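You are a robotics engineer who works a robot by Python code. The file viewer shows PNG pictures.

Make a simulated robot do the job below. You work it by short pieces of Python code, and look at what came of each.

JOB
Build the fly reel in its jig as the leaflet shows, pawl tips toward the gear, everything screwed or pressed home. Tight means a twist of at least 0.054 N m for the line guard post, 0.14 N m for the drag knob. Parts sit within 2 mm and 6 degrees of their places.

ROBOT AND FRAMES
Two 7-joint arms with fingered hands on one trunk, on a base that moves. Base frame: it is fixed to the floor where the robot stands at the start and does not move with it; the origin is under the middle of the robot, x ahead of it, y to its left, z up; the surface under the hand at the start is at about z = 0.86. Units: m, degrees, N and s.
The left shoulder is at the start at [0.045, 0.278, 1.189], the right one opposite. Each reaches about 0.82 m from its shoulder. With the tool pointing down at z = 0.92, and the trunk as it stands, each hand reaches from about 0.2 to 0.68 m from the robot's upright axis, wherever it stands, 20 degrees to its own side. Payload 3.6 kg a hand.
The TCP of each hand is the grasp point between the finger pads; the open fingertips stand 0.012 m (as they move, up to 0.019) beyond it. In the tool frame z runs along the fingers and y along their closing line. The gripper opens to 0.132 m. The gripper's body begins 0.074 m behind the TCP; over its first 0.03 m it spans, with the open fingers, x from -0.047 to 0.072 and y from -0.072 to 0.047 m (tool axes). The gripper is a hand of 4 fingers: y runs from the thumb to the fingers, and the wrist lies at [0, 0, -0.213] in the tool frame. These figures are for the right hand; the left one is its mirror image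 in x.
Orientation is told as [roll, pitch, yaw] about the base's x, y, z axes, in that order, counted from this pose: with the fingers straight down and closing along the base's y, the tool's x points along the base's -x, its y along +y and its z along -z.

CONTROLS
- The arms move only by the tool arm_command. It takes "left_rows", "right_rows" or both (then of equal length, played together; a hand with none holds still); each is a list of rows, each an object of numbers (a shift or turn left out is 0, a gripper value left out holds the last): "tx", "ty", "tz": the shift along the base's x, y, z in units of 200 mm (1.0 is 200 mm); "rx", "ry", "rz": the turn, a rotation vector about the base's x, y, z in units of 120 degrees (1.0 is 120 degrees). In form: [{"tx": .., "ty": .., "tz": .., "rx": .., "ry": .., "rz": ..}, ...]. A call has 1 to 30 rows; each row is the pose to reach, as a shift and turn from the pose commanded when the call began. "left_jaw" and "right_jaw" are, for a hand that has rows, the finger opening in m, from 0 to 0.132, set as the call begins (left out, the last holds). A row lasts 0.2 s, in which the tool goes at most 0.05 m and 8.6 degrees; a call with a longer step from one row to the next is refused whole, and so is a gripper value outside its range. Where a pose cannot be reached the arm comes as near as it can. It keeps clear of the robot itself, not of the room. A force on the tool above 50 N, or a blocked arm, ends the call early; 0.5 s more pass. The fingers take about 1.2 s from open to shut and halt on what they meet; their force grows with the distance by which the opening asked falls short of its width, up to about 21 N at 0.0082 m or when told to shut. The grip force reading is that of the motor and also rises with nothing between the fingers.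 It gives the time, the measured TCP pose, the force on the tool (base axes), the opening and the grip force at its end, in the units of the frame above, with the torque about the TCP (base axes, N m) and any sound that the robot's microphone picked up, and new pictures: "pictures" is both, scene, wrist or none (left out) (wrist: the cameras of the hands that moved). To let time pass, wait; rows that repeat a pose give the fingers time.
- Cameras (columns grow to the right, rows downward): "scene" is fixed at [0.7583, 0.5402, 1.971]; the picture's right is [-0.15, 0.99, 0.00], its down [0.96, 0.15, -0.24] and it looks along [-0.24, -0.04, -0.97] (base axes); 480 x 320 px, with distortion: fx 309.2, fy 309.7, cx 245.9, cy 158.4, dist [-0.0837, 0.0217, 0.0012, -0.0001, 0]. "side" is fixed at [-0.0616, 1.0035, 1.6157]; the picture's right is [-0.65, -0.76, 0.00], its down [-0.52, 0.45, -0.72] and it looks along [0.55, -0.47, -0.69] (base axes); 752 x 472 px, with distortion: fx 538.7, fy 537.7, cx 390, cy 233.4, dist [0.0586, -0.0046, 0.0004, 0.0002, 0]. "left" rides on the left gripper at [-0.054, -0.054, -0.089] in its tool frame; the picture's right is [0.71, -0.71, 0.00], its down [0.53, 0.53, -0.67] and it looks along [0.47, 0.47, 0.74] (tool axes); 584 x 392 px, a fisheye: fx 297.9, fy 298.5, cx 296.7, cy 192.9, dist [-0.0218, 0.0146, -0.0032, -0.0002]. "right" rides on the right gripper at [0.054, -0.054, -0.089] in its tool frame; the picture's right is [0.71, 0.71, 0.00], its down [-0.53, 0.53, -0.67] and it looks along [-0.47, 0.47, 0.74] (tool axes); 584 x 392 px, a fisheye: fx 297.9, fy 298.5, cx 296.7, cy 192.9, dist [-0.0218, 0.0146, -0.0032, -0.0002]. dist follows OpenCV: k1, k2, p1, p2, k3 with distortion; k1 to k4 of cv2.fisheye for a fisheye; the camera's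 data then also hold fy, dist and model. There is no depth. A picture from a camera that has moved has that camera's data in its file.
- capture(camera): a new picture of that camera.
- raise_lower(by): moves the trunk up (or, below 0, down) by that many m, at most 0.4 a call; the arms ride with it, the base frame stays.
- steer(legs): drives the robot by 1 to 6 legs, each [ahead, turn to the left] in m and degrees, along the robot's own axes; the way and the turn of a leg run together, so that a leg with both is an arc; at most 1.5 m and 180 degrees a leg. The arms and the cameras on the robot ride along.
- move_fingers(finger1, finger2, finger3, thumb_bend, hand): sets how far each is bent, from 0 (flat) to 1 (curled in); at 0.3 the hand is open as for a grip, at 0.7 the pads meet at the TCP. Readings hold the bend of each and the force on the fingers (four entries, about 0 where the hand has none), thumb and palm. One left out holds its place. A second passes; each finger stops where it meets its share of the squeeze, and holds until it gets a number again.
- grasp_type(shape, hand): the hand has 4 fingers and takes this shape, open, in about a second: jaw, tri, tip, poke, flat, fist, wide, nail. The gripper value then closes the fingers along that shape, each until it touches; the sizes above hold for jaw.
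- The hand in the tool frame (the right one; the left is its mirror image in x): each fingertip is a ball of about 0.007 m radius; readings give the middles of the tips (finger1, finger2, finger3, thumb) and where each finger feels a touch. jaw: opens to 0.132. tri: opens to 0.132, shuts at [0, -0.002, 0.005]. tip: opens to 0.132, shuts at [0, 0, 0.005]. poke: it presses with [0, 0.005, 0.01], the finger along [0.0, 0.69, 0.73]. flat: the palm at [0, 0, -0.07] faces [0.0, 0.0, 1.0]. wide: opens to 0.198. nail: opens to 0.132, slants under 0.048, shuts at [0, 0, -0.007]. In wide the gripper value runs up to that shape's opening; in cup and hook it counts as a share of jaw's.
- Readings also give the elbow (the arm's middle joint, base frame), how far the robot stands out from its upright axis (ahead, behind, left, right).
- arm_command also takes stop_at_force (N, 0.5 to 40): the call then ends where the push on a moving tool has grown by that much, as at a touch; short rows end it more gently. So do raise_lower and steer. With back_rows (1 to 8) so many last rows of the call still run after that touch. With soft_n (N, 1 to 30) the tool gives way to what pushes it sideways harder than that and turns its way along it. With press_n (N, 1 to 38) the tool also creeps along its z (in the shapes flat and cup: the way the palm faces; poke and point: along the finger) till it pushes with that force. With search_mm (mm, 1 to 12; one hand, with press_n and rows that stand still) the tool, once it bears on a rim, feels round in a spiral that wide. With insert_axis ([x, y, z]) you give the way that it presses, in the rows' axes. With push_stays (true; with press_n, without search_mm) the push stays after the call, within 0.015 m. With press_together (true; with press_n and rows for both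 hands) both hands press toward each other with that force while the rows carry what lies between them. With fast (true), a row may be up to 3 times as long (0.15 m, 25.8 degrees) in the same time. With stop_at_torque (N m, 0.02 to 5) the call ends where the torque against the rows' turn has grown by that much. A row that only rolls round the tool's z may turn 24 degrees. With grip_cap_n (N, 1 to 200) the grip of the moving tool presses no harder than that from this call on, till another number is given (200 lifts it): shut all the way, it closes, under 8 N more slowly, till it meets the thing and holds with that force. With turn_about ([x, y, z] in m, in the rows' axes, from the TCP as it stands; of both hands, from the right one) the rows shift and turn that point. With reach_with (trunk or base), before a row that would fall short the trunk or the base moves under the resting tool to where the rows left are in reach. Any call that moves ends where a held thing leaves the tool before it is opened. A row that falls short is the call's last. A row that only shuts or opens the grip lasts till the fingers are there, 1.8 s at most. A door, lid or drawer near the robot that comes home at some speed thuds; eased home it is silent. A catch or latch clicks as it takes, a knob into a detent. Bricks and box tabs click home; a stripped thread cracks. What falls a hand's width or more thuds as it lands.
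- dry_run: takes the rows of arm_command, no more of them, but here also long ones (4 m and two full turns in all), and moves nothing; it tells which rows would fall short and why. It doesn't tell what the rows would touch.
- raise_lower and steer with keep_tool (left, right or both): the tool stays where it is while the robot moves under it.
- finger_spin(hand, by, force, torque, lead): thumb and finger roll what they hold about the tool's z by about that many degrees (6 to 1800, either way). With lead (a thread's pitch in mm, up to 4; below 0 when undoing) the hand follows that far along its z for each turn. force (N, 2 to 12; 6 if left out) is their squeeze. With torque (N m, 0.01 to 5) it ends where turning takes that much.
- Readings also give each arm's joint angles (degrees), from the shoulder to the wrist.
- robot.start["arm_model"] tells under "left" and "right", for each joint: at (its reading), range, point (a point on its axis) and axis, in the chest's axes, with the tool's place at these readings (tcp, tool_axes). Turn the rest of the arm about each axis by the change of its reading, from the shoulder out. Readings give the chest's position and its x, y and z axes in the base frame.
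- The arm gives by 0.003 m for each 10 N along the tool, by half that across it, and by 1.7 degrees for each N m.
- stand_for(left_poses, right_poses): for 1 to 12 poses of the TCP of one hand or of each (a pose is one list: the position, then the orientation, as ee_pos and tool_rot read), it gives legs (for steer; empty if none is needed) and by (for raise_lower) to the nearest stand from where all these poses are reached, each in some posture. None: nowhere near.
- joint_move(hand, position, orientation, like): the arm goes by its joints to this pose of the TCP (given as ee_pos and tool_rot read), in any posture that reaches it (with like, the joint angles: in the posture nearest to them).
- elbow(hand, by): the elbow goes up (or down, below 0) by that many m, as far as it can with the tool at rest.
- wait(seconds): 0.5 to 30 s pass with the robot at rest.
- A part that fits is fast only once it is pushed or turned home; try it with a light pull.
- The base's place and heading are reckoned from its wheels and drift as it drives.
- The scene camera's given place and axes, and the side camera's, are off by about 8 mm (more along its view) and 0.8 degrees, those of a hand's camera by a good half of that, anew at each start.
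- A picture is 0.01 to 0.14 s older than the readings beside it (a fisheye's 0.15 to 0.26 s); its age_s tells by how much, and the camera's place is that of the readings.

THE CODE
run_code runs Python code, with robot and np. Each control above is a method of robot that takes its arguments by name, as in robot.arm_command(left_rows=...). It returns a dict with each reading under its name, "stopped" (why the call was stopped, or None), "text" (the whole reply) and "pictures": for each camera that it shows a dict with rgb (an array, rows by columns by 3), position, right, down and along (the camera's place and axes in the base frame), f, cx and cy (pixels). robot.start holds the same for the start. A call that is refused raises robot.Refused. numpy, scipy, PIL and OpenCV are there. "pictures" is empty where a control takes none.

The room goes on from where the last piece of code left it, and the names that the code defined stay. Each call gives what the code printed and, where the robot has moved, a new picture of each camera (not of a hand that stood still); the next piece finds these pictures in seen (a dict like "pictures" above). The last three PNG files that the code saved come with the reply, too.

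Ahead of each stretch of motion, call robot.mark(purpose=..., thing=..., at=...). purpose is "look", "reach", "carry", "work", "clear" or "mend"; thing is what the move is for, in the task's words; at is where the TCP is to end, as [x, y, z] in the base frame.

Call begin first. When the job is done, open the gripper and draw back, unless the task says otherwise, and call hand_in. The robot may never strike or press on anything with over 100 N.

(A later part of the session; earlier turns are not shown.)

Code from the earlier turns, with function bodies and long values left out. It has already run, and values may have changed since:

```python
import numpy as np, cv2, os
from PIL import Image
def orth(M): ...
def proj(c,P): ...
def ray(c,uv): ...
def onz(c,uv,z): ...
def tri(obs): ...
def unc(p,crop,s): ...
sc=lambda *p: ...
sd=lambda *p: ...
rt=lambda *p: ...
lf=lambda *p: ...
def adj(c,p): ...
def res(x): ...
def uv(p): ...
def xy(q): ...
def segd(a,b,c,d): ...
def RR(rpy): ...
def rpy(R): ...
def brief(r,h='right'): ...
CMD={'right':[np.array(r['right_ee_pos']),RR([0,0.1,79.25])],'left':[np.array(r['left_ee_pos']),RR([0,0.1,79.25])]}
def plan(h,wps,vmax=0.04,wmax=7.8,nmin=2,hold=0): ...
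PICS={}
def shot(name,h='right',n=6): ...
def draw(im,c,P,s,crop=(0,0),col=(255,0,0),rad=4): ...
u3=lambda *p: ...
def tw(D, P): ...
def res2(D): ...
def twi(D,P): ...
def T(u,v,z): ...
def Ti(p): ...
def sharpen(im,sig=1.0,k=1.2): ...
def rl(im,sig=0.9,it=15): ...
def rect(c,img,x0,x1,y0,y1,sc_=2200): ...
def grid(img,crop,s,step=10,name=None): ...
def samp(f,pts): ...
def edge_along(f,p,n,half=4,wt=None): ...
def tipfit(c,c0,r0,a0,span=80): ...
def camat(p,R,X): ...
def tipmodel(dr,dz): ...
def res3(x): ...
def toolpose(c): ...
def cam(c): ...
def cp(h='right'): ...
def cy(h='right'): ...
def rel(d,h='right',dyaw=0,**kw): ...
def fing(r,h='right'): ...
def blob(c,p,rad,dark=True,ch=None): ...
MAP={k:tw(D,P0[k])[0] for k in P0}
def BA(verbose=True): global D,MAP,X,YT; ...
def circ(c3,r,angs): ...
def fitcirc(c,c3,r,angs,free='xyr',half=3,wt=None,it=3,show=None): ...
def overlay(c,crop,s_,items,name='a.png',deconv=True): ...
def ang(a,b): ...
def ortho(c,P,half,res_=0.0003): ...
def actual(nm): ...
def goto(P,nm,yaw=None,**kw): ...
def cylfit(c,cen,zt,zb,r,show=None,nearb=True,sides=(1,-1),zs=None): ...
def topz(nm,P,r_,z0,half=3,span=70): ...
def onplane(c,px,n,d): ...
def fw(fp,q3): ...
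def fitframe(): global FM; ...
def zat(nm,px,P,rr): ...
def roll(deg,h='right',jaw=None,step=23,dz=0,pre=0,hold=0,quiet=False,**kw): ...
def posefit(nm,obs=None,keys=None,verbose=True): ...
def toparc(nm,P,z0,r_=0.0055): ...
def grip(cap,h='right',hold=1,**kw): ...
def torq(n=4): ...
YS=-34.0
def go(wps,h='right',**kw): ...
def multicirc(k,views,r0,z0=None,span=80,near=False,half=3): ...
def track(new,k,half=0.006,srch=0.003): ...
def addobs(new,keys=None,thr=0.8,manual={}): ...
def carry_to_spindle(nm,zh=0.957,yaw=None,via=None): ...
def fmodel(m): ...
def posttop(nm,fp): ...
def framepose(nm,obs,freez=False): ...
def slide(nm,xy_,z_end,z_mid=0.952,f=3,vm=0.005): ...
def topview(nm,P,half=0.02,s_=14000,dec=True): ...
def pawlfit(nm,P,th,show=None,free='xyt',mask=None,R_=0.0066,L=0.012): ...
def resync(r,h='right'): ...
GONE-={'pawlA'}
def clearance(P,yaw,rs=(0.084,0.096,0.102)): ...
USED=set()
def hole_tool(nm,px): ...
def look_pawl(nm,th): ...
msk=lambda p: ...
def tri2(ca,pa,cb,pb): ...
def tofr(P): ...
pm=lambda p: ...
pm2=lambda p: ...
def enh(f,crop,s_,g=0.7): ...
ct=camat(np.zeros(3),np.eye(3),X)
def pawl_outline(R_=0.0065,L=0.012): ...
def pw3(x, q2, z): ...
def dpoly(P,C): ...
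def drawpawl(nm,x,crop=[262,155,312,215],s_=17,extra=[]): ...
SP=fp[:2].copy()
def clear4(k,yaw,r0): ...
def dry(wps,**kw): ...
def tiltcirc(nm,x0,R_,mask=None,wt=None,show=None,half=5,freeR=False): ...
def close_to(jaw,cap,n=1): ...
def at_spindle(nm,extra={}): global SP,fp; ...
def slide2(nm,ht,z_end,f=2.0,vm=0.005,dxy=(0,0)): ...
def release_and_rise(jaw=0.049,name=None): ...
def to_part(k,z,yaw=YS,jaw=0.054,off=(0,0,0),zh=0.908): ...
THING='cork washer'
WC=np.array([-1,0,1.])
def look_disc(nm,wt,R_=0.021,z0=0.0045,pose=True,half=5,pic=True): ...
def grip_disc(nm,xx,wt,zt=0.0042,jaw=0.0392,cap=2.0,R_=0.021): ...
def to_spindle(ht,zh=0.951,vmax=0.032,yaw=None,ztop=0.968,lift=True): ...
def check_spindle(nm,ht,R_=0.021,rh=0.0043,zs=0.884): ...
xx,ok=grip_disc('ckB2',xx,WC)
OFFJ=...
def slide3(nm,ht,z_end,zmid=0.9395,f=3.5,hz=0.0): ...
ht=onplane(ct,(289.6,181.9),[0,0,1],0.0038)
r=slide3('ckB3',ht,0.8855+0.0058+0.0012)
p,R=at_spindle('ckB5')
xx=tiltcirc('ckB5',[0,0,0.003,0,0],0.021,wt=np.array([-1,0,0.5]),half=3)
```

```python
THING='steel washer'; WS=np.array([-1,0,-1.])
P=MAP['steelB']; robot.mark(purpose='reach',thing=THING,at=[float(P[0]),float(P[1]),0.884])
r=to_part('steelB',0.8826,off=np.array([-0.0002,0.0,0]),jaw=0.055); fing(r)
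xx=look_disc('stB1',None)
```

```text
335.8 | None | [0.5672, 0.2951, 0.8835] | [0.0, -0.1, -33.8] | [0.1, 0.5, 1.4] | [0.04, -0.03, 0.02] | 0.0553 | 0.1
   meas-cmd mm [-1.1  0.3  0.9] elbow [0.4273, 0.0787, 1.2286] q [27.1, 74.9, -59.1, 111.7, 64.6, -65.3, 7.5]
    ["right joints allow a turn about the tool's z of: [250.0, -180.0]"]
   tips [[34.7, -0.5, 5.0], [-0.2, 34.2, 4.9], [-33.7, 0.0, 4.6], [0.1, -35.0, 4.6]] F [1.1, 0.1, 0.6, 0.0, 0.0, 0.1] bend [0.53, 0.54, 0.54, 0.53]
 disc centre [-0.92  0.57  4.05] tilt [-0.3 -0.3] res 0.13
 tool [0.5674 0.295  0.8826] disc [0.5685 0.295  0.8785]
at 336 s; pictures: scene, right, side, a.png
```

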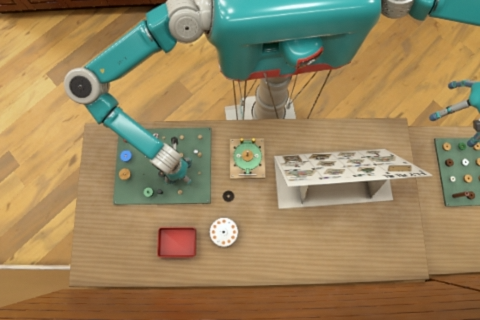

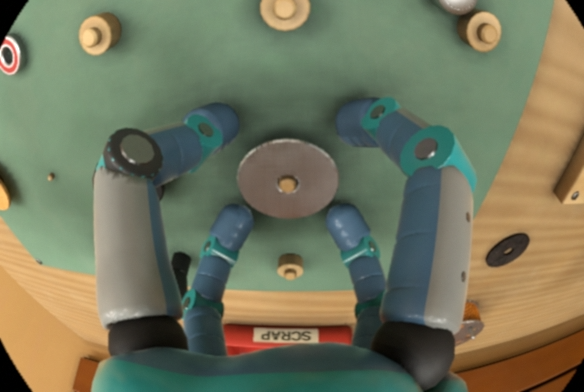

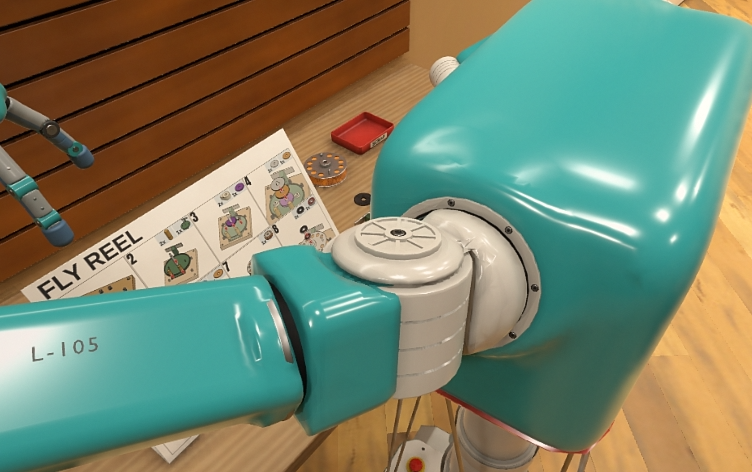

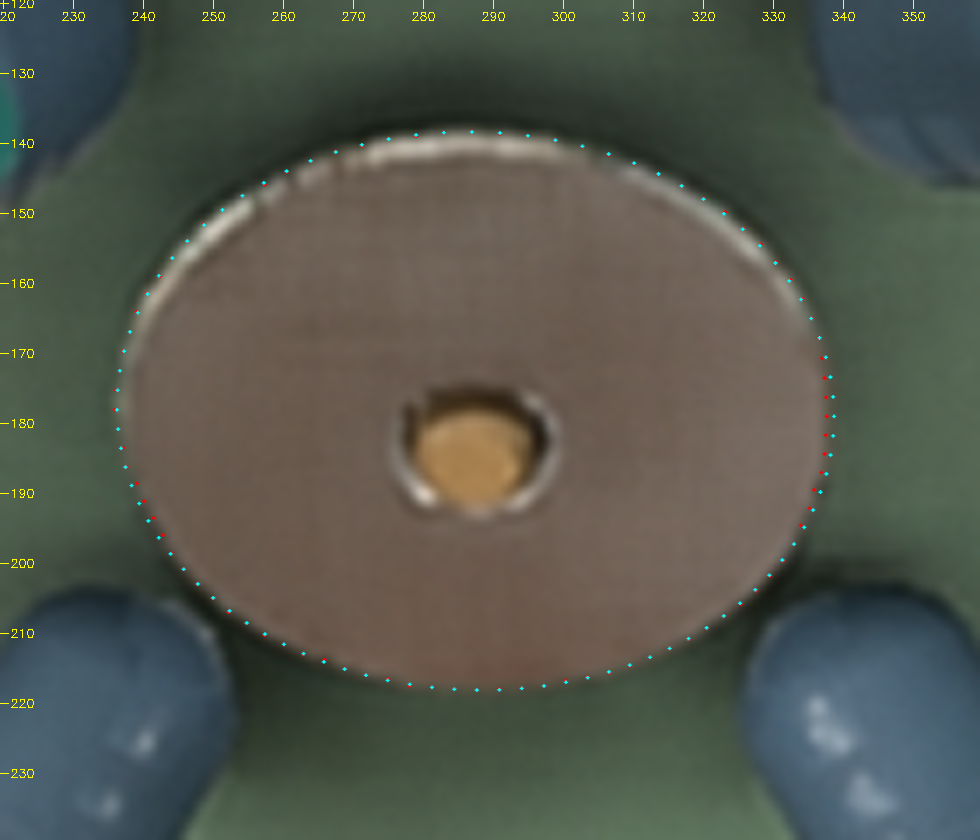

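```python
xx,ok=grip_disc('stB2',xx,None,zt=0.0045)
if ok:
    GONE.add('steelB'); robot.mark(purpose='carry',thing=THING,at=[float(SP[0]),float(SP[1]),0.898])
    ht=xx[:3]; OFFJ=np.array([-0.0005,-0.0001,0]); r=to_spindle(ht); fing(r); check_spindle('stB3',ht,zs=0.8898)
```

```text
337.0 | None | [0.5688, 0.2949, 0.8831] | [0.0, -0.1, -33.8] | [-0.1, -1.0, -0.1] | [-0.02, 0.02, 0.01] | 0.0417 | 1.9
   meas-cmd mm [-0.6  0.2  0.1] elbow [0.4309, 0.0762, 1.2283] q [27.3, 74.7, -59.1, 111.5, 64.8, -65.5, 7.4]
    ["right joints allow a turn about the tool's z of: [250.0, -180.0]"]
   tips [[26.2, -0.8, 4.2], [0.2, 27.1, 3.1], [-26.0, 0.5, 4.7], [-0.6, -25.5, 4.4]] F [0.6, 0.6, 0.8, 0.0, 1.2, 0.0] bend [0.58, 0.58, 0.58, 0.58]
   touch [[0.0209, 0.0011, 0.0039], [0.0012, 0.0215, 0.0041], [-0.0219, -0.0019, 0.0058], [-0.0011, -0.0202, 0.0051]]
 disc centre [-0.21  0.96  4.8 ] tilt [-0.6 -0.9] res 0.15
 tool [0.5685 0.295  0.8831] disc [0.5692 0.2957 0.8783]
ok True
340.7 | None | [0.4628, 0.5206, 0.9497] | [0.0, -0.1, -33.8] | [0.1, 0.3, -0.1] | [-0.01, -0.02, -0.02] | 0.041 | 2.3
   meas-cmd mm [-0.6 -0.7 -1.3] elbow [0.5074, 0.2374, 1.1532] q [44.9, 42.1, -65.9, 125.5, 57.4, -95.7, 47.4]
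    ["right joints allow a turn about the tool's z of: [140.0, -270.0]"]
   tips [[27.5, 0.2, 4.6], [0.6, 27.1, 5.6], [-26.0, 0.5, 4.7], [-0.6, -25.5, 4.4]] F [0.7, 0.8, 0.8, 0.1, 1.1, 0.0] bend [0.58, 0.58, 0.58, 0.58]
stB3 pose [0.4628 0.5201 0.9495] [  0.    -0.14 -33.77] dp [ 0.3 -0.9 -0.2] n 8 err {'jscrNL': 0.2, 'jscrNR': 0.4, 'pinNL': 0.4, 'pinNR': 0.5, 'jscrFL': 0.3, 'jscrFR': 0.1, 'peg4': 0.5, 'peg3': 0.7}
frame [0.4646 0.5219] 9.78 postz 0.9117 [ 0.4 -0.  -0.4 -0. ]
hole - spindle [-1.12 -1.13  3.99] actual-cmd [-0.63 -1.18 -1.51]
at 341 s; pictures: scene, right, side, a.png
```

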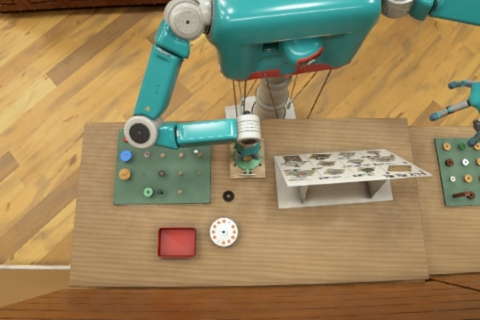

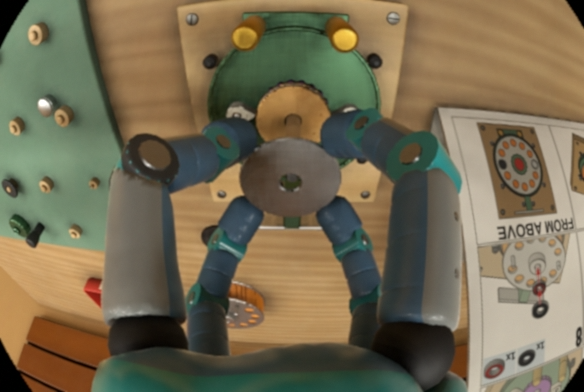

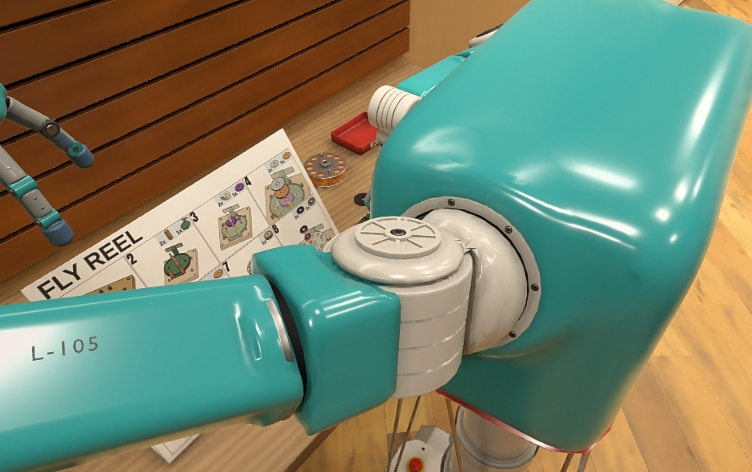

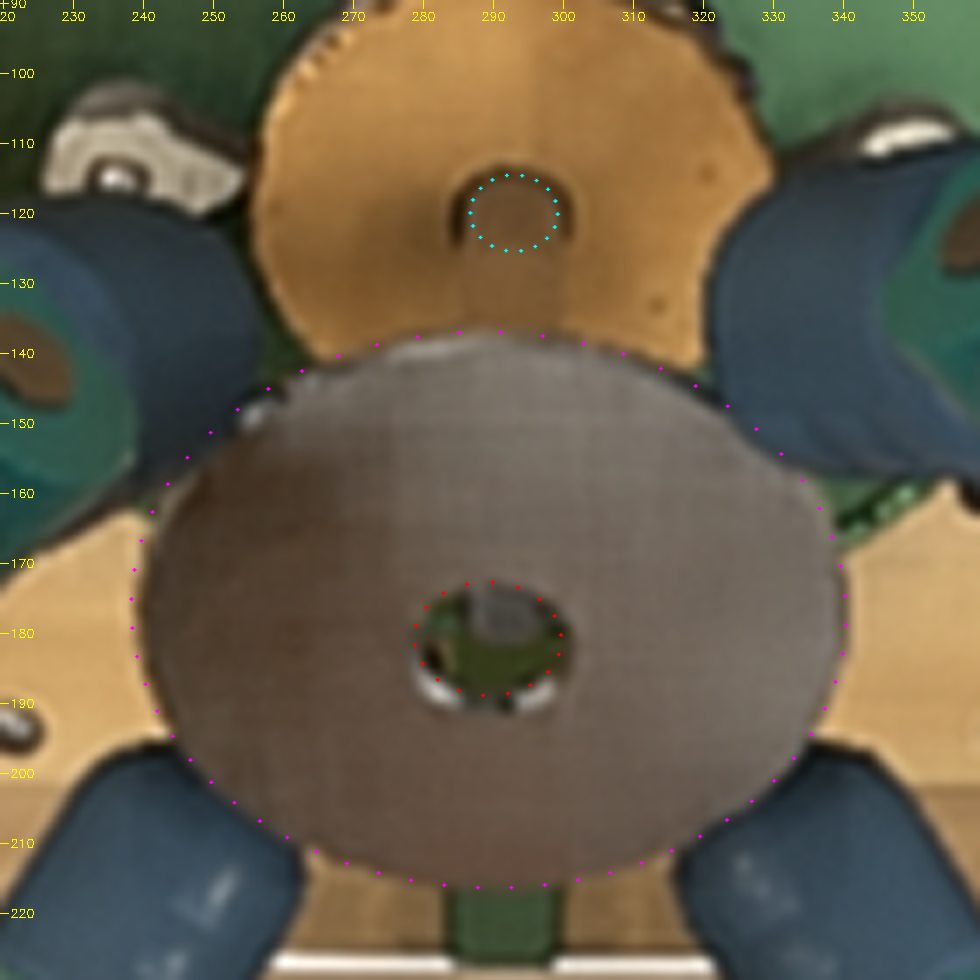

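```python
ht=onplane(ct,(290.3,182.0),[0,0,1],0.0040); print(ht)
r=slide3('stB3',ht,0.8898+0.0062+0.0018)
shot('stB4',n=3)
if not r['stopped']:
    release_and_rise(jaw=0.055,name='stB5'); p,R=at_spindle('stB5'); USED.add('steelB')
    xx=tiltcirc('stB5',[0,0,0.006,0,0],0.021,half=3); print('steel',p+R@xx[:3])
Image.fromarray(np.hstack([enh(PICS[k]['f32'],[215,115,365,245],4,1.0) for k in ['stB3m','stB4','stB5'] if k in PICS])).save('a.png')
```

```text
[0.0002 0.0012 0.004 ]
stB3m pose [0.4637 0.5205 0.9406] [  0.    -0.06 -33.78] dp [-1.1 -0.1  1. ] n 8 err {'jscrNL': 0.2, 'jscrNR': 0.4, 'pinNL': 0.5, 'pinNR': 0.5, 'jscrFL': 0.4, 'jscrFR': 0.3, 'peg4': 0.3, 'peg3': 0.6}
frame [0.4647 0.5219] 9.77 postz 0.9117 [ 0.4 -0.  -0.5 -0. ]
 off at the thread [-0.42 -0.08 -0.  ] actual-cmd [-0.41 -0.73  0.5 ]
344.4 | stopped in row 11 (right hand): the force on the tool changed by as much as was asked; the commanded pose now lies on the row's line, as far along as the tool got | [0.4634, 0.5226, 0.9011] | [0.0, -0.1, -33.8] | [0.3, -0.5, 15.4] | [0.07, -0.1, 0.02] | 0.0374 | 1.8
   meas-cmd mm [-0.9  1.5  4.1] elbow [0.4918, 0.2353, 1.1295] q [41.2, 40.5, -69.7, 119.6, 51.2, -90.3, 44.1]
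    ["right joints allow a turn about the tool's z of: [160.0, -280.0]", "stopped in row 11 (right hand): the force on the tool changed by as much as was asked; the commanded pose now lies on the row's line, as far along as the tool got"]
   tips [[25.0, 0.3, 3.9], [0.2, 23.3, 3.4], [-24.4, 0.0, 3.3], [0.5, -24.6, 5.8]] F [0.1, 0.1, 0.1, 0.0, 0.0, 0.0] bend [0.59, 0.6, 0.6, 0.59]
at 345 s; pictures: scene, right, side, a.png
```

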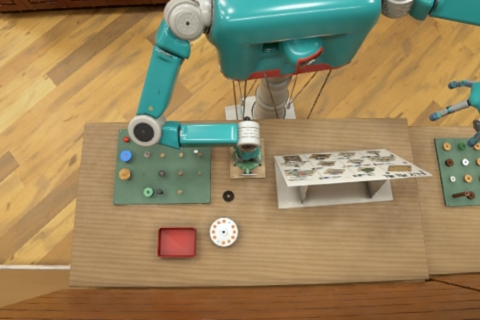

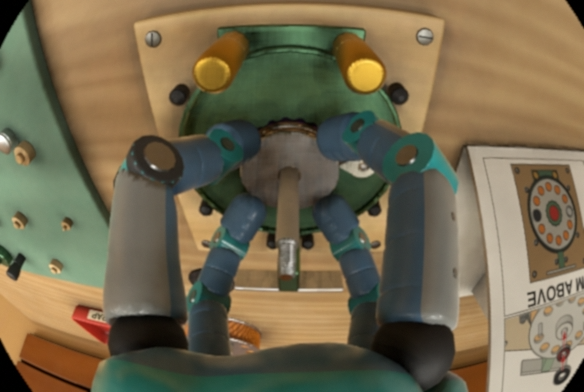

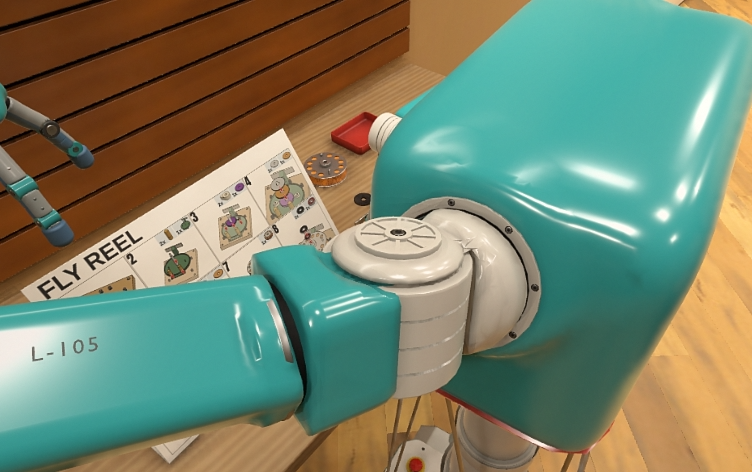

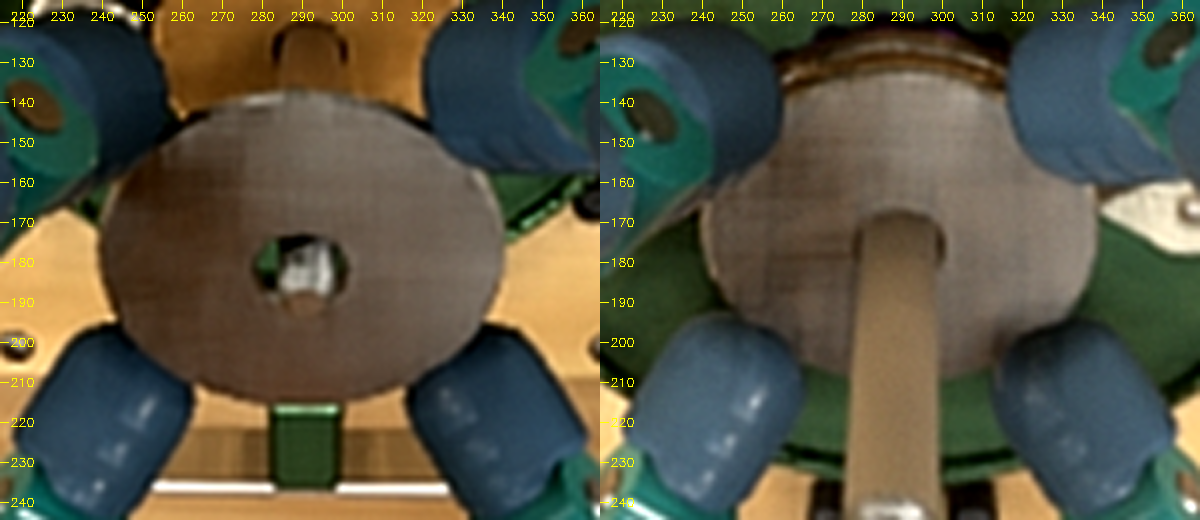

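```python
release_and_rise(jaw=0.055,name='stB5'); p,R=at_spindle('stB5'); USED.add('steelB')
xx=tiltcirc('stB5',[0,0,0.009,0,0],0.021,half=3); print('steel',p+R@xx[:3])
Image.fromarray(enh(PICS['stB5']['f32'],[190,100,390,250],7,0.8)).save('a.png')
```

```text
347.0 | None | [0.4638, 0.5214, 0.8993] | [0.0, -0.1, -33.8] | [-0.4, 0.4, 0.3] | [0.0, 0.01, 0.01] | 0.0538 | 0.1
   tips [[34.5, 0.1, 5.9], [0.5, 33.6, 5.0], [-33.8, -0.6, 4.5], [-0.2, -34.0, 5.1]] F [0.0, 0.0, 0.0, 0.1, 0.0, 0.1] bend [0.53, 0.53, 0.54, 0.53]
stB5 pose [0.4634 0.5213 0.8997] [ -0.03  -0.12 -33.78] dp [-0.  -0.6 -0.9] n 6 err {'jscrNL': 0.3, 'jscrNR': 0.9, 'pinNL': 0.6, 'pinNR': 0.7, 'peg4': 0.4, 'peg3': 0.3}
frame [0.4642 0.5218] 9.87 postz 0.9117 [ 0.5 -0.  -0.5 -0. ]
 disc centre [0.5  0.38 7.43] tilt [0.7 0.8] res 0.24
steel [0.4632 0.5219 0.8923]
at 347 s; pictures: scene, right, side, a.png
```

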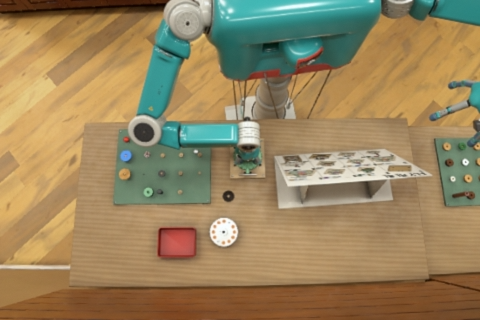

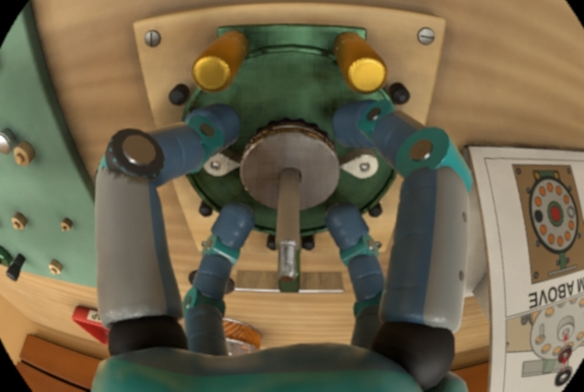

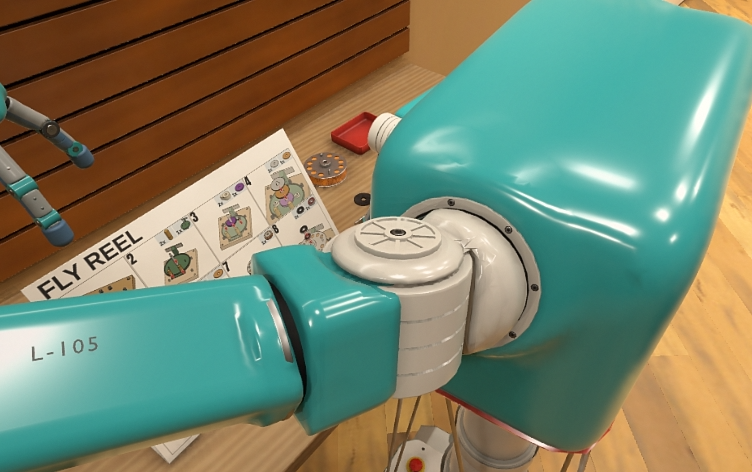

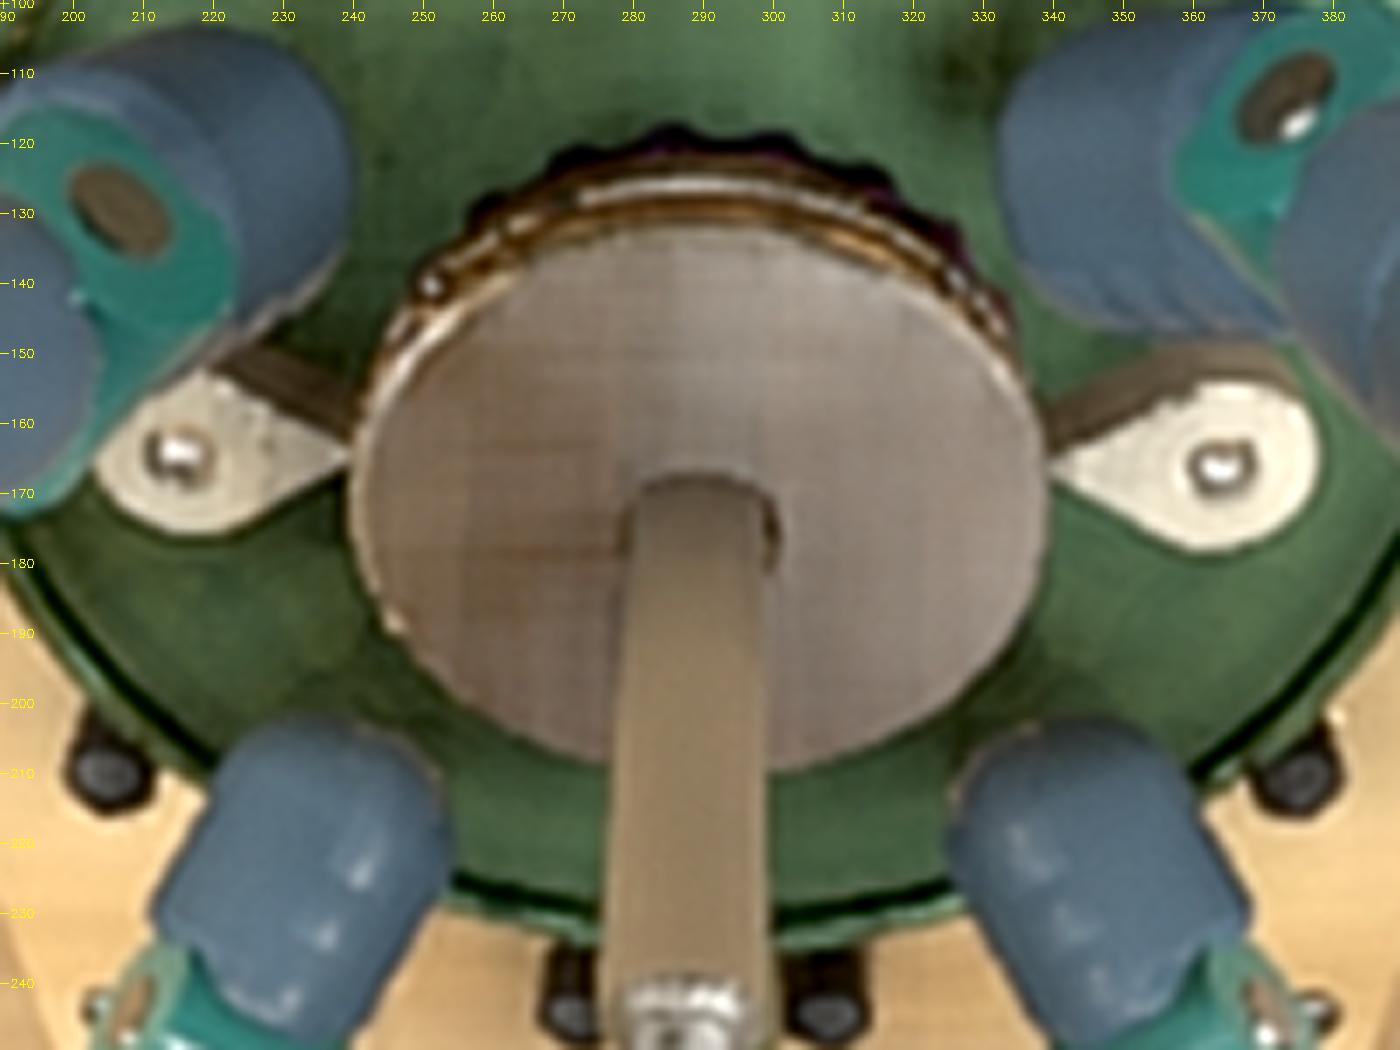

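```python
THING='cork washer'
P=MAP['corkC']; robot.mark(purpose='reach',thing=THING,at=[float(P[0]),float(P[1]),0.8845])
r=to_part('corkC',0.8843,off=np.array([0.0012,0.0006,0]),jaw=0.055); fing(r)
xx=look_disc('ckC1',WC)
```

```text
351.4 | None | [0.6079, 0.094, 0.8828] | [0.0, -0.1, -33.8] | [0.4, -1.2, 3.0] | [0.01, 0.04, 0.03] | 0.0547 | 0.0
   meas-cmd mm [-0.2 -1.  -1.5] elbow [0.3899, 0.0423, 1.2818] q [19.4, 89.1, -58.9, 87.6, 92.0, -49.5, -35.1]
    ["right joints allow a turn about the tool's z of: [200.0, -130.0]"]
   tips [[33.7, 0.0, 5.4], [0.5, 33.6, 5.0], [-33.8, -0.6, 4.5], [-0.2, -34.0, 5.1]] F [2.3, 0.2, 0.5, 0.0, 0.1, 0.0] bend [0.53, 0.53, 0.54, 0.53]
 disc centre [1.26 0.42 3.01] tilt [-0.7 -0.8] res 0.13
 tool [0.6081 0.0933 0.8826] disc [0.6073 0.0944 0.8796]
at 351 s; pictures: scene, right, side, a.png
```

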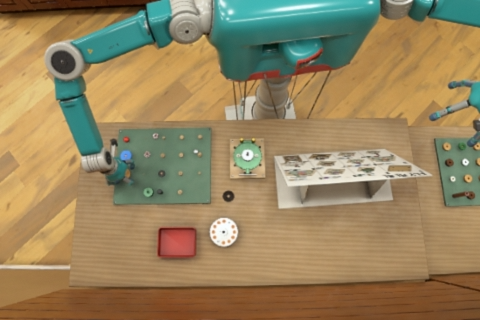

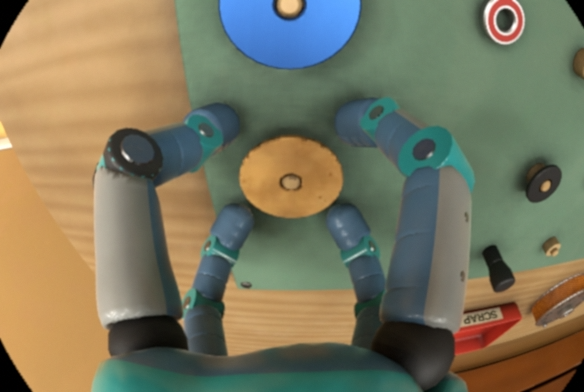

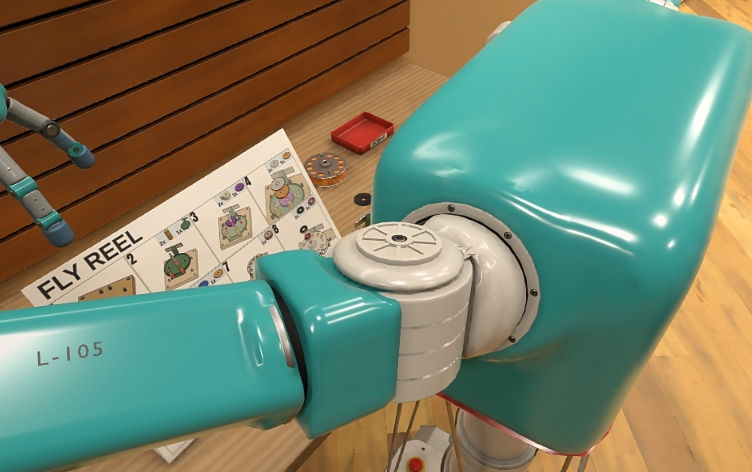

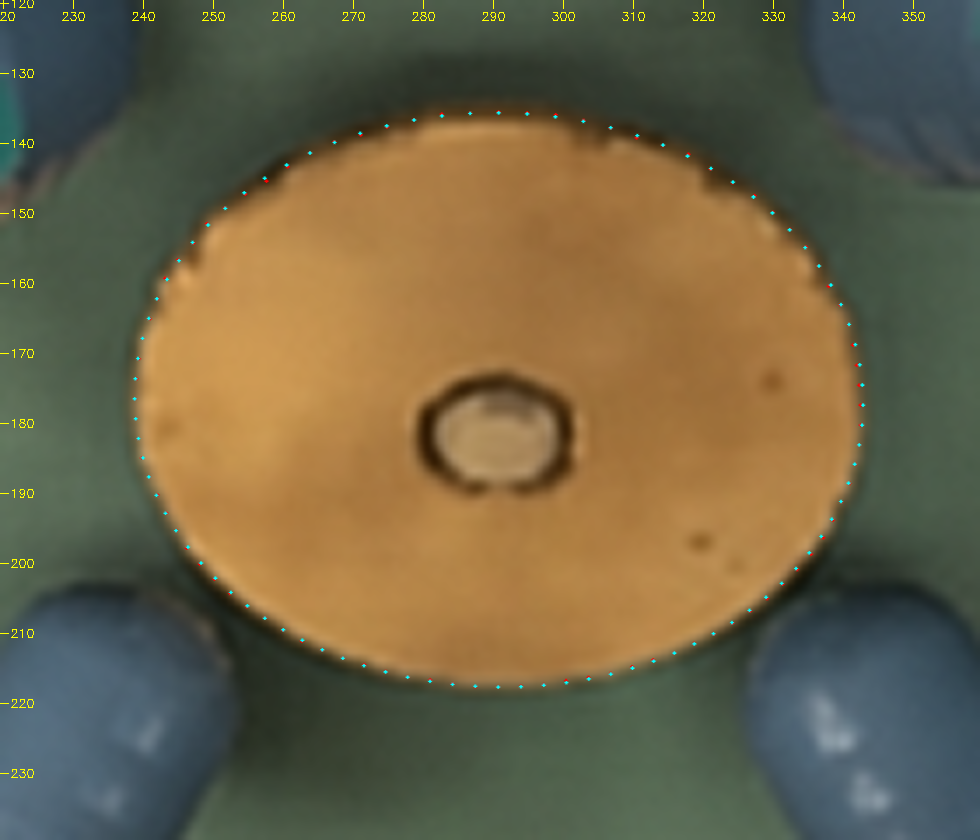

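```python
xx2=xx.copy(); xx2[2]-=0.0005
xx,ok=grip_disc('ckC2',xx2,WC,zt=0.0041)
if ok:
    GONE.add('corkC'); robot.mark(purpose='carry',thing=THING,at=[float(SP[0]),float(SP[1]),0.9])
    ht=xx[:3]; OFFJ=np.array([-0.0001,0.0002,0]); r=to_spindle(ht,zh=0.952); fing(r); check_spindle('ckC3',ht,zs=0.8918)
```

```text
352.9 | None | [0.6075, 0.0945, 0.8833] | [0.0, -0.1, -33.8] | [-0.2, 0.3, 0.0] | [-0.02, 0.0, 0.02] | 0.0396 | 0.7
   meas-cmd mm [ 0.1 -1.5 -2.6] elbow [0.3899, 0.0423, 1.2818] q [19.3, 89.2, -58.8, 88.0, 91.8, -49.4, -34.7]
    ["right joints allow a turn about the tool's z of: [200.0, -130.0]"]
   tips [[27.1, -0.3, 5.2], [-1.1, 26.5, 4.6], [-26.5, 0.1, 4.6], [0.4, -25.5, 4.5]] F [1.3, 1.4, 1.2, 0.1, 1.2, 0.0] bend [0.58, 0.58, 0.58, 0.58]
   touch [[0.021, 0.0013, 0.0039], [0.001, 0.0206, 0.0049], [-0.0203, -0.0013, 0.0059], [-0.0012, -0.021, 0.0052]]
 disc centre [0.13 0.08 3.37] tilt [-1.  -0.2] res 0.14
 tool [0.6072 0.0949 0.8843] disc [0.6071 0.095  0.8809]
ok True
357.8 | None | [0.4655, 0.5193, 0.9496] | [-0.1, -0.1, -33.8] | [-0.4, 0.3, 0.2] | [-0.01, 0.01, 0.03] | 0.0406 | 2.0
   meas-cmd mm [ 1.3 -2.6 -2.4] elbow [0.512, 0.2326, 1.1521] q [46.4, 42.8, -66.0, 126.1, 59.1, -95.6, 48.0]
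    ["right joints allow a turn about the tool's z of: [140.0, -270.0]"]
   tips [[27.1, -0.3, 5.2], [-1.1, 26.5, 4.6], [-26.5, 0.1, 4.6], [0.1, -25.6, 6.0]] F [1.4, 1.6, 1.3, 0.0, 1.5, 0.0] bend [0.58, 0.58, 0.59, 0.57]
ckC3 pose [0.4643 0.5195 0.9495] [ -0.05  -0.1  -33.77] dp [-0.1 -0.9 -0.2] n 8 err {'jscrNL': 0.1, 'jscrNR': 0.2, 'pinNL': 0.4, 'pinNR': 0.5, 'jscrFL': 0.3, 'jscrFR': 0.2, 'peg4': 0.5, 'peg3': 0.7}
frame [0.4642 0.5217] 9.78 postz 0.9117 [ 0.4  0.  -0.4 -0. ]
hole - spindle [ 0.02 -1.98  5.45] actual-cmd [ 0.1  -2.33 -2.48]
at 358 s; pictures: scene, right, side, a.png
```

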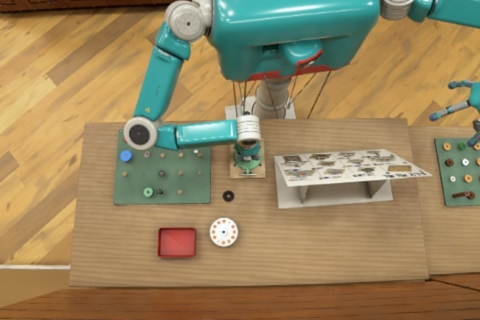

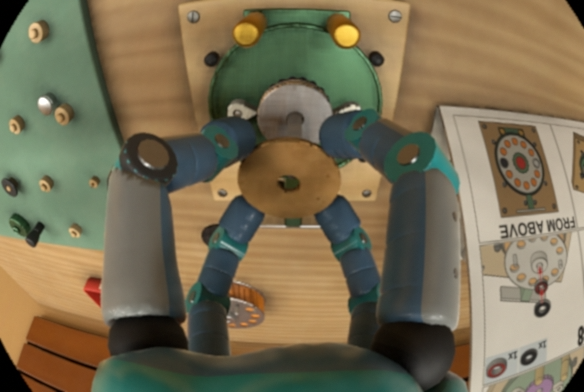

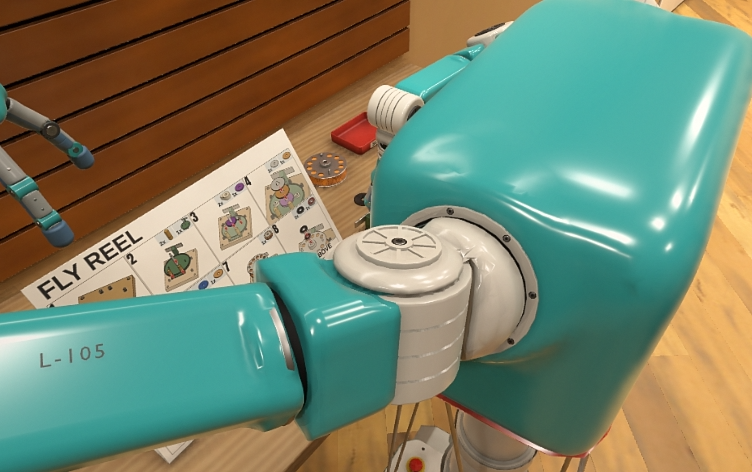

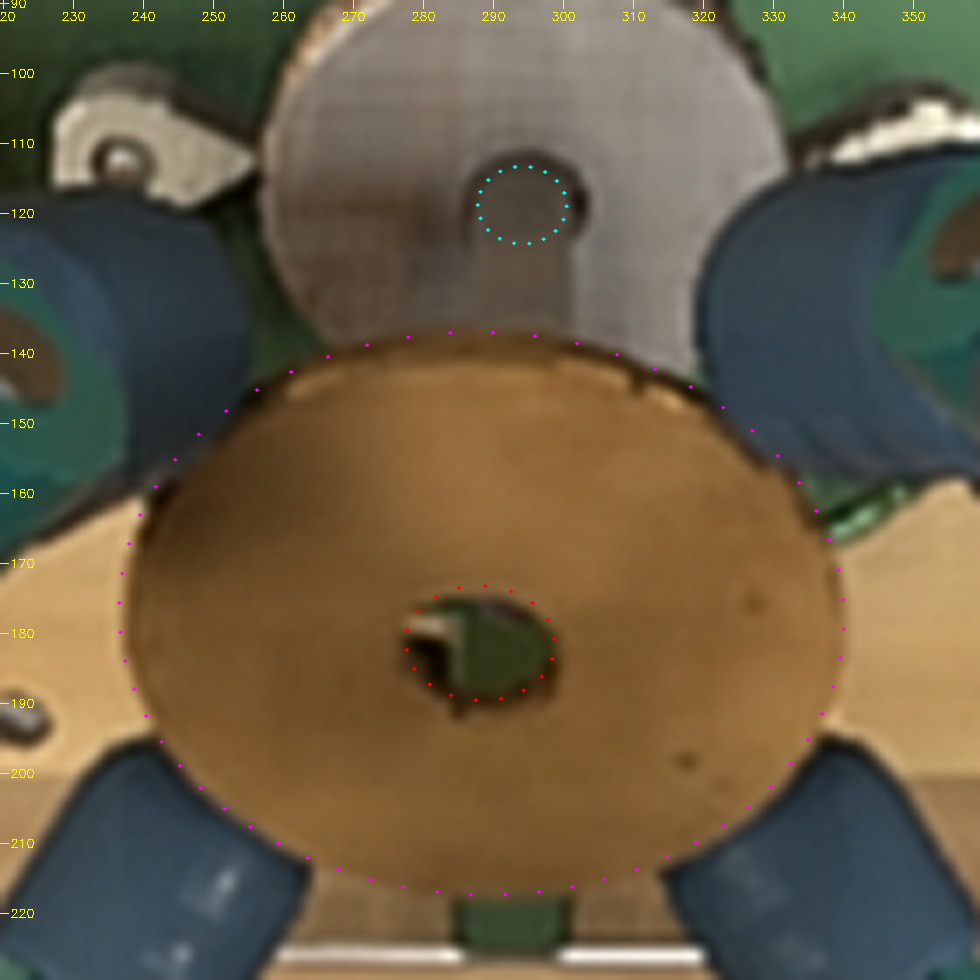

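```python
def slide3(nm,ht,z_end,zmid=0.9385,f=3.5):
    "over the thread, look, then down the spindle"
    p,R=PICS[nm]['pose']; o=p-cp()+np.array([0.0002,0.0005,0.0012]); R=RR([0,0,cy()])
    tg=np.r_[SP-(R@ht)[:2],zmid]-o
    r=go([(np.r_[tg[:2],cp()[2]-0.0012],cy()),(tg,cy())],vmax=0.003,stop_at_force=f,hold=1,quiet=True)
    if r['stopped']: print(r['stopped']); return r
    p,R=at_spindle(nm+'m'); d=(np.r_[SP,0]-(p+R@ht))*[1,1,0]+[-0.0001,-0.0002,0]; print(' off at the thread',np.round(-d*1000,2),'actual-cmd',np.round((p-cp())*1000,2))
    if np.linalg.norm(d)<0.0003: d*=0
    c0=cp(); r=go([(c0+d+[0,0,-0.002],cy()),(c0+d+[0,0,-0.008],cy()),(c0+d+[-0.0004,-0.0002,z_end-p[2]],cy())],vmax=0.005,stop_at_force=f,hold=1); fing(r)
    return r
ht=onplane(ct,(288.3,182.7),[0,0,1],0.0031); print(ht)
r=slide3('ckC3',ht,0.8918+0.0056+0.002)
shot('ckC4',n=3)
if not r['stopped']:
    release_and_rise(jaw=0.055,name='ckC5'); p,R=at_spindle('ckC5'); USED.add('corkC')
    xx=tiltcirc('ckC5',[0,0,0.005,0,0],0.021,wt=np.array([-1,0,0.5]),half=3); print('cork',p+R@xx[:3])
Image.fromarray(np.hstack([enh(PICS[k]['f32'],[215,115,365,245],4,1.0) for k in ['ckC3m','ckC4','ckC5'] if k in PICS])).save('a.png')
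```

```text
[-0.0001  0.0004  0.0031]
ckC3m pose [0.4646 0.521  0.9386] [  0.04  -0.1  -33.79] dp [ 0.3 -0.6 -1.1] n 8 err {'jscrNL': 0.1, 'jscrNR': 0.5, 'pinNL': 0.6, 'pinNR': 0.3, 'jscrFL': 0.3, 'jscrFR': 0.2, 'peg4': 0.3, 'peg3': 0.6}
frame [0.4643 0.5218] 9.91 postz 0.9117 [ 0.4 -0.  -0.4 -0. ]
 off at the thread [ 0.76 -0.3  -0.  ] actual-cmd [ 1.   -2.17 -1.21]
361.1 | stopped in row 6 (right hand): the held thing left the tool; the commanded pose is now the measured one | [0.4635, 0.5227, 0.9176] | [0.0, -0.1, -33.8] | [0.4, -0.1, 0.4] | [0.01, 0.04, -0.02] | 0.0395 | 0.0
   meas-cmd mm [ 1.  -0.6 17. ] elbow [0.5026, 0.2347, 1.1354] q [44.0, 41.5, -68.6, 122.7, 54.8, -92.5, 46.3]
    ["right joints allow a turn about the tool's z of: [150.0, -270.0]", 'stopped in row 6 (right hand): the held thing left the tool; the commanded pose is now the measured one']
   tips [[25.6, 0.0, 4.8], [-1.1, 26.5, 4.6], [-26.5, 0.1, 4.6], [0.1, -25.6, 6.0]] F [0.0, 0.0, 0.1, 0.0, 0.0, 0.1] bend [0.59, 0.58, 0.58, 0.58]
at 361 s; pictures: scene, right, side, a.png
```

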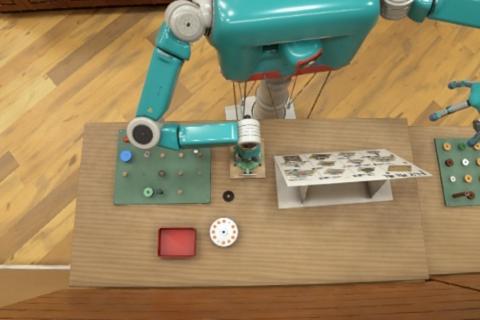

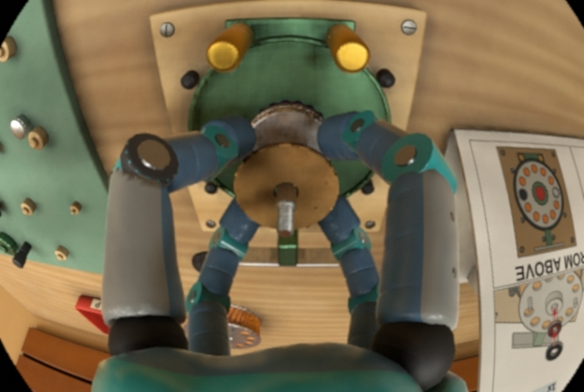

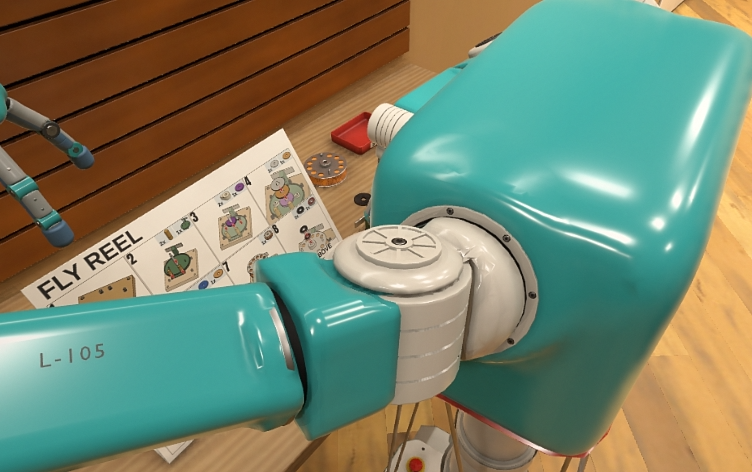

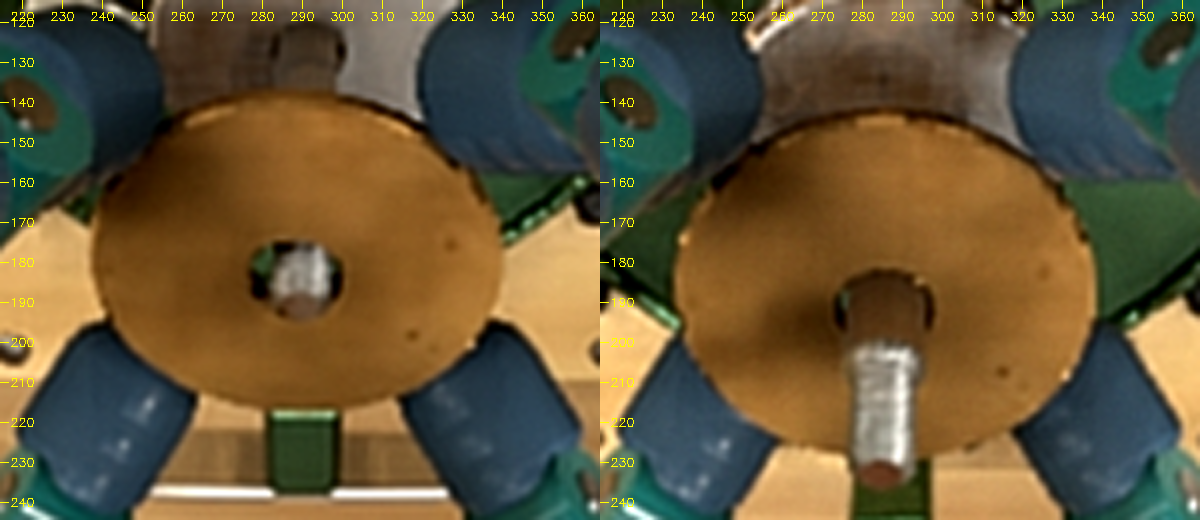

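```python
c0=np.array([0.4635,0.5227,0.9176]); CMD['right']=[c0,RR([0,0,YS])]; CMD['rightyaw']=YS
r=go([(c0+[0.0004,-0.0007,-0.0150],YS)],vmax=0.005,stop_at_force=3.0); fing(r)
release_and_rise(jaw=0.055,name='ckC5'); p,R=at_spindle('ckC5'); USED.add('corkC')
xx=tiltcirc('ckC5',[0,0,0.008,0,0],0.021,wt=np.array([-1,0,0.5]),half=3); print('cork',p+R@xx[:3],'actual-cmd',p-cp())
Image.fromarray(enh(PICS['ckC5']['f32'],[190,100,390,250],7,0.8)).save('a.png')
```

```text
362.4 | None | [0.4633, 0.5204, 0.9032] | [-0.1, -0.1, -33.8] | [0.0, -0.5, -0.4] | [-0.01, 0.01, -0.01] | 0.0395 | 0.1
   meas-cmd mm [-0.6 -1.6  0.6] elbow [0.4955, 0.2318, 1.133] q [42.8, 41.2, -69.8, 120.9, 53.0, -90.9, 45.3]
    ["right joints allow a turn about the tool's z of: [150.0, -270.0]"]
   tips [[25.6, 0.0, 4.8], [-1.1, 26.5, 4.6], [-26.5, 0.1, 4.6], [-0.2, -27.0, 4.5]] F [0.0, 0.1, 0.1, 0.0, 0.1, 0.0] bend [0.58, 0.58, 0.58, 0.58]
363.1 | None | [0.4634, 0.5207, 0.9035] | [0.0, -0.1, -33.8] | [0.1, -0.6, 0.5] | [0.0, -0.04, -0.02] | 0.0548 | 0.0
   tips [[33.8, 0.6, 5.2], [-0.3, 33.9, 4.6], [-34.3, 0.0, 5.7], [0.1, -34.7, 5.1]] F [0.0, 0.1, 0.1, 0.0, 0.0, 0.0] bend [0.53, 0.54, 0.54, 0.53]
ckC5 pose [0.4634 0.5214 0.9031] [ -0.03  -0.12 -33.76] dp [ 0.2 -0.1 -0.1] n 6 err {'jscrNL': 0.3, 'jscrNR': 0.8, 'pinNL': 0.4, 'pinNR': 0.8, 'peg4': 0.4, 'peg3': 0.2}
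 disc centre [-0.27  0.8   8.85] tilt [0.  0.4] res 0.17
cork [0.4641 0.5219 0.8942] actual-cmd [-0.0005 -0.0006  0.0005]
at 363 s; pictures: scene, right, side, a.png
```

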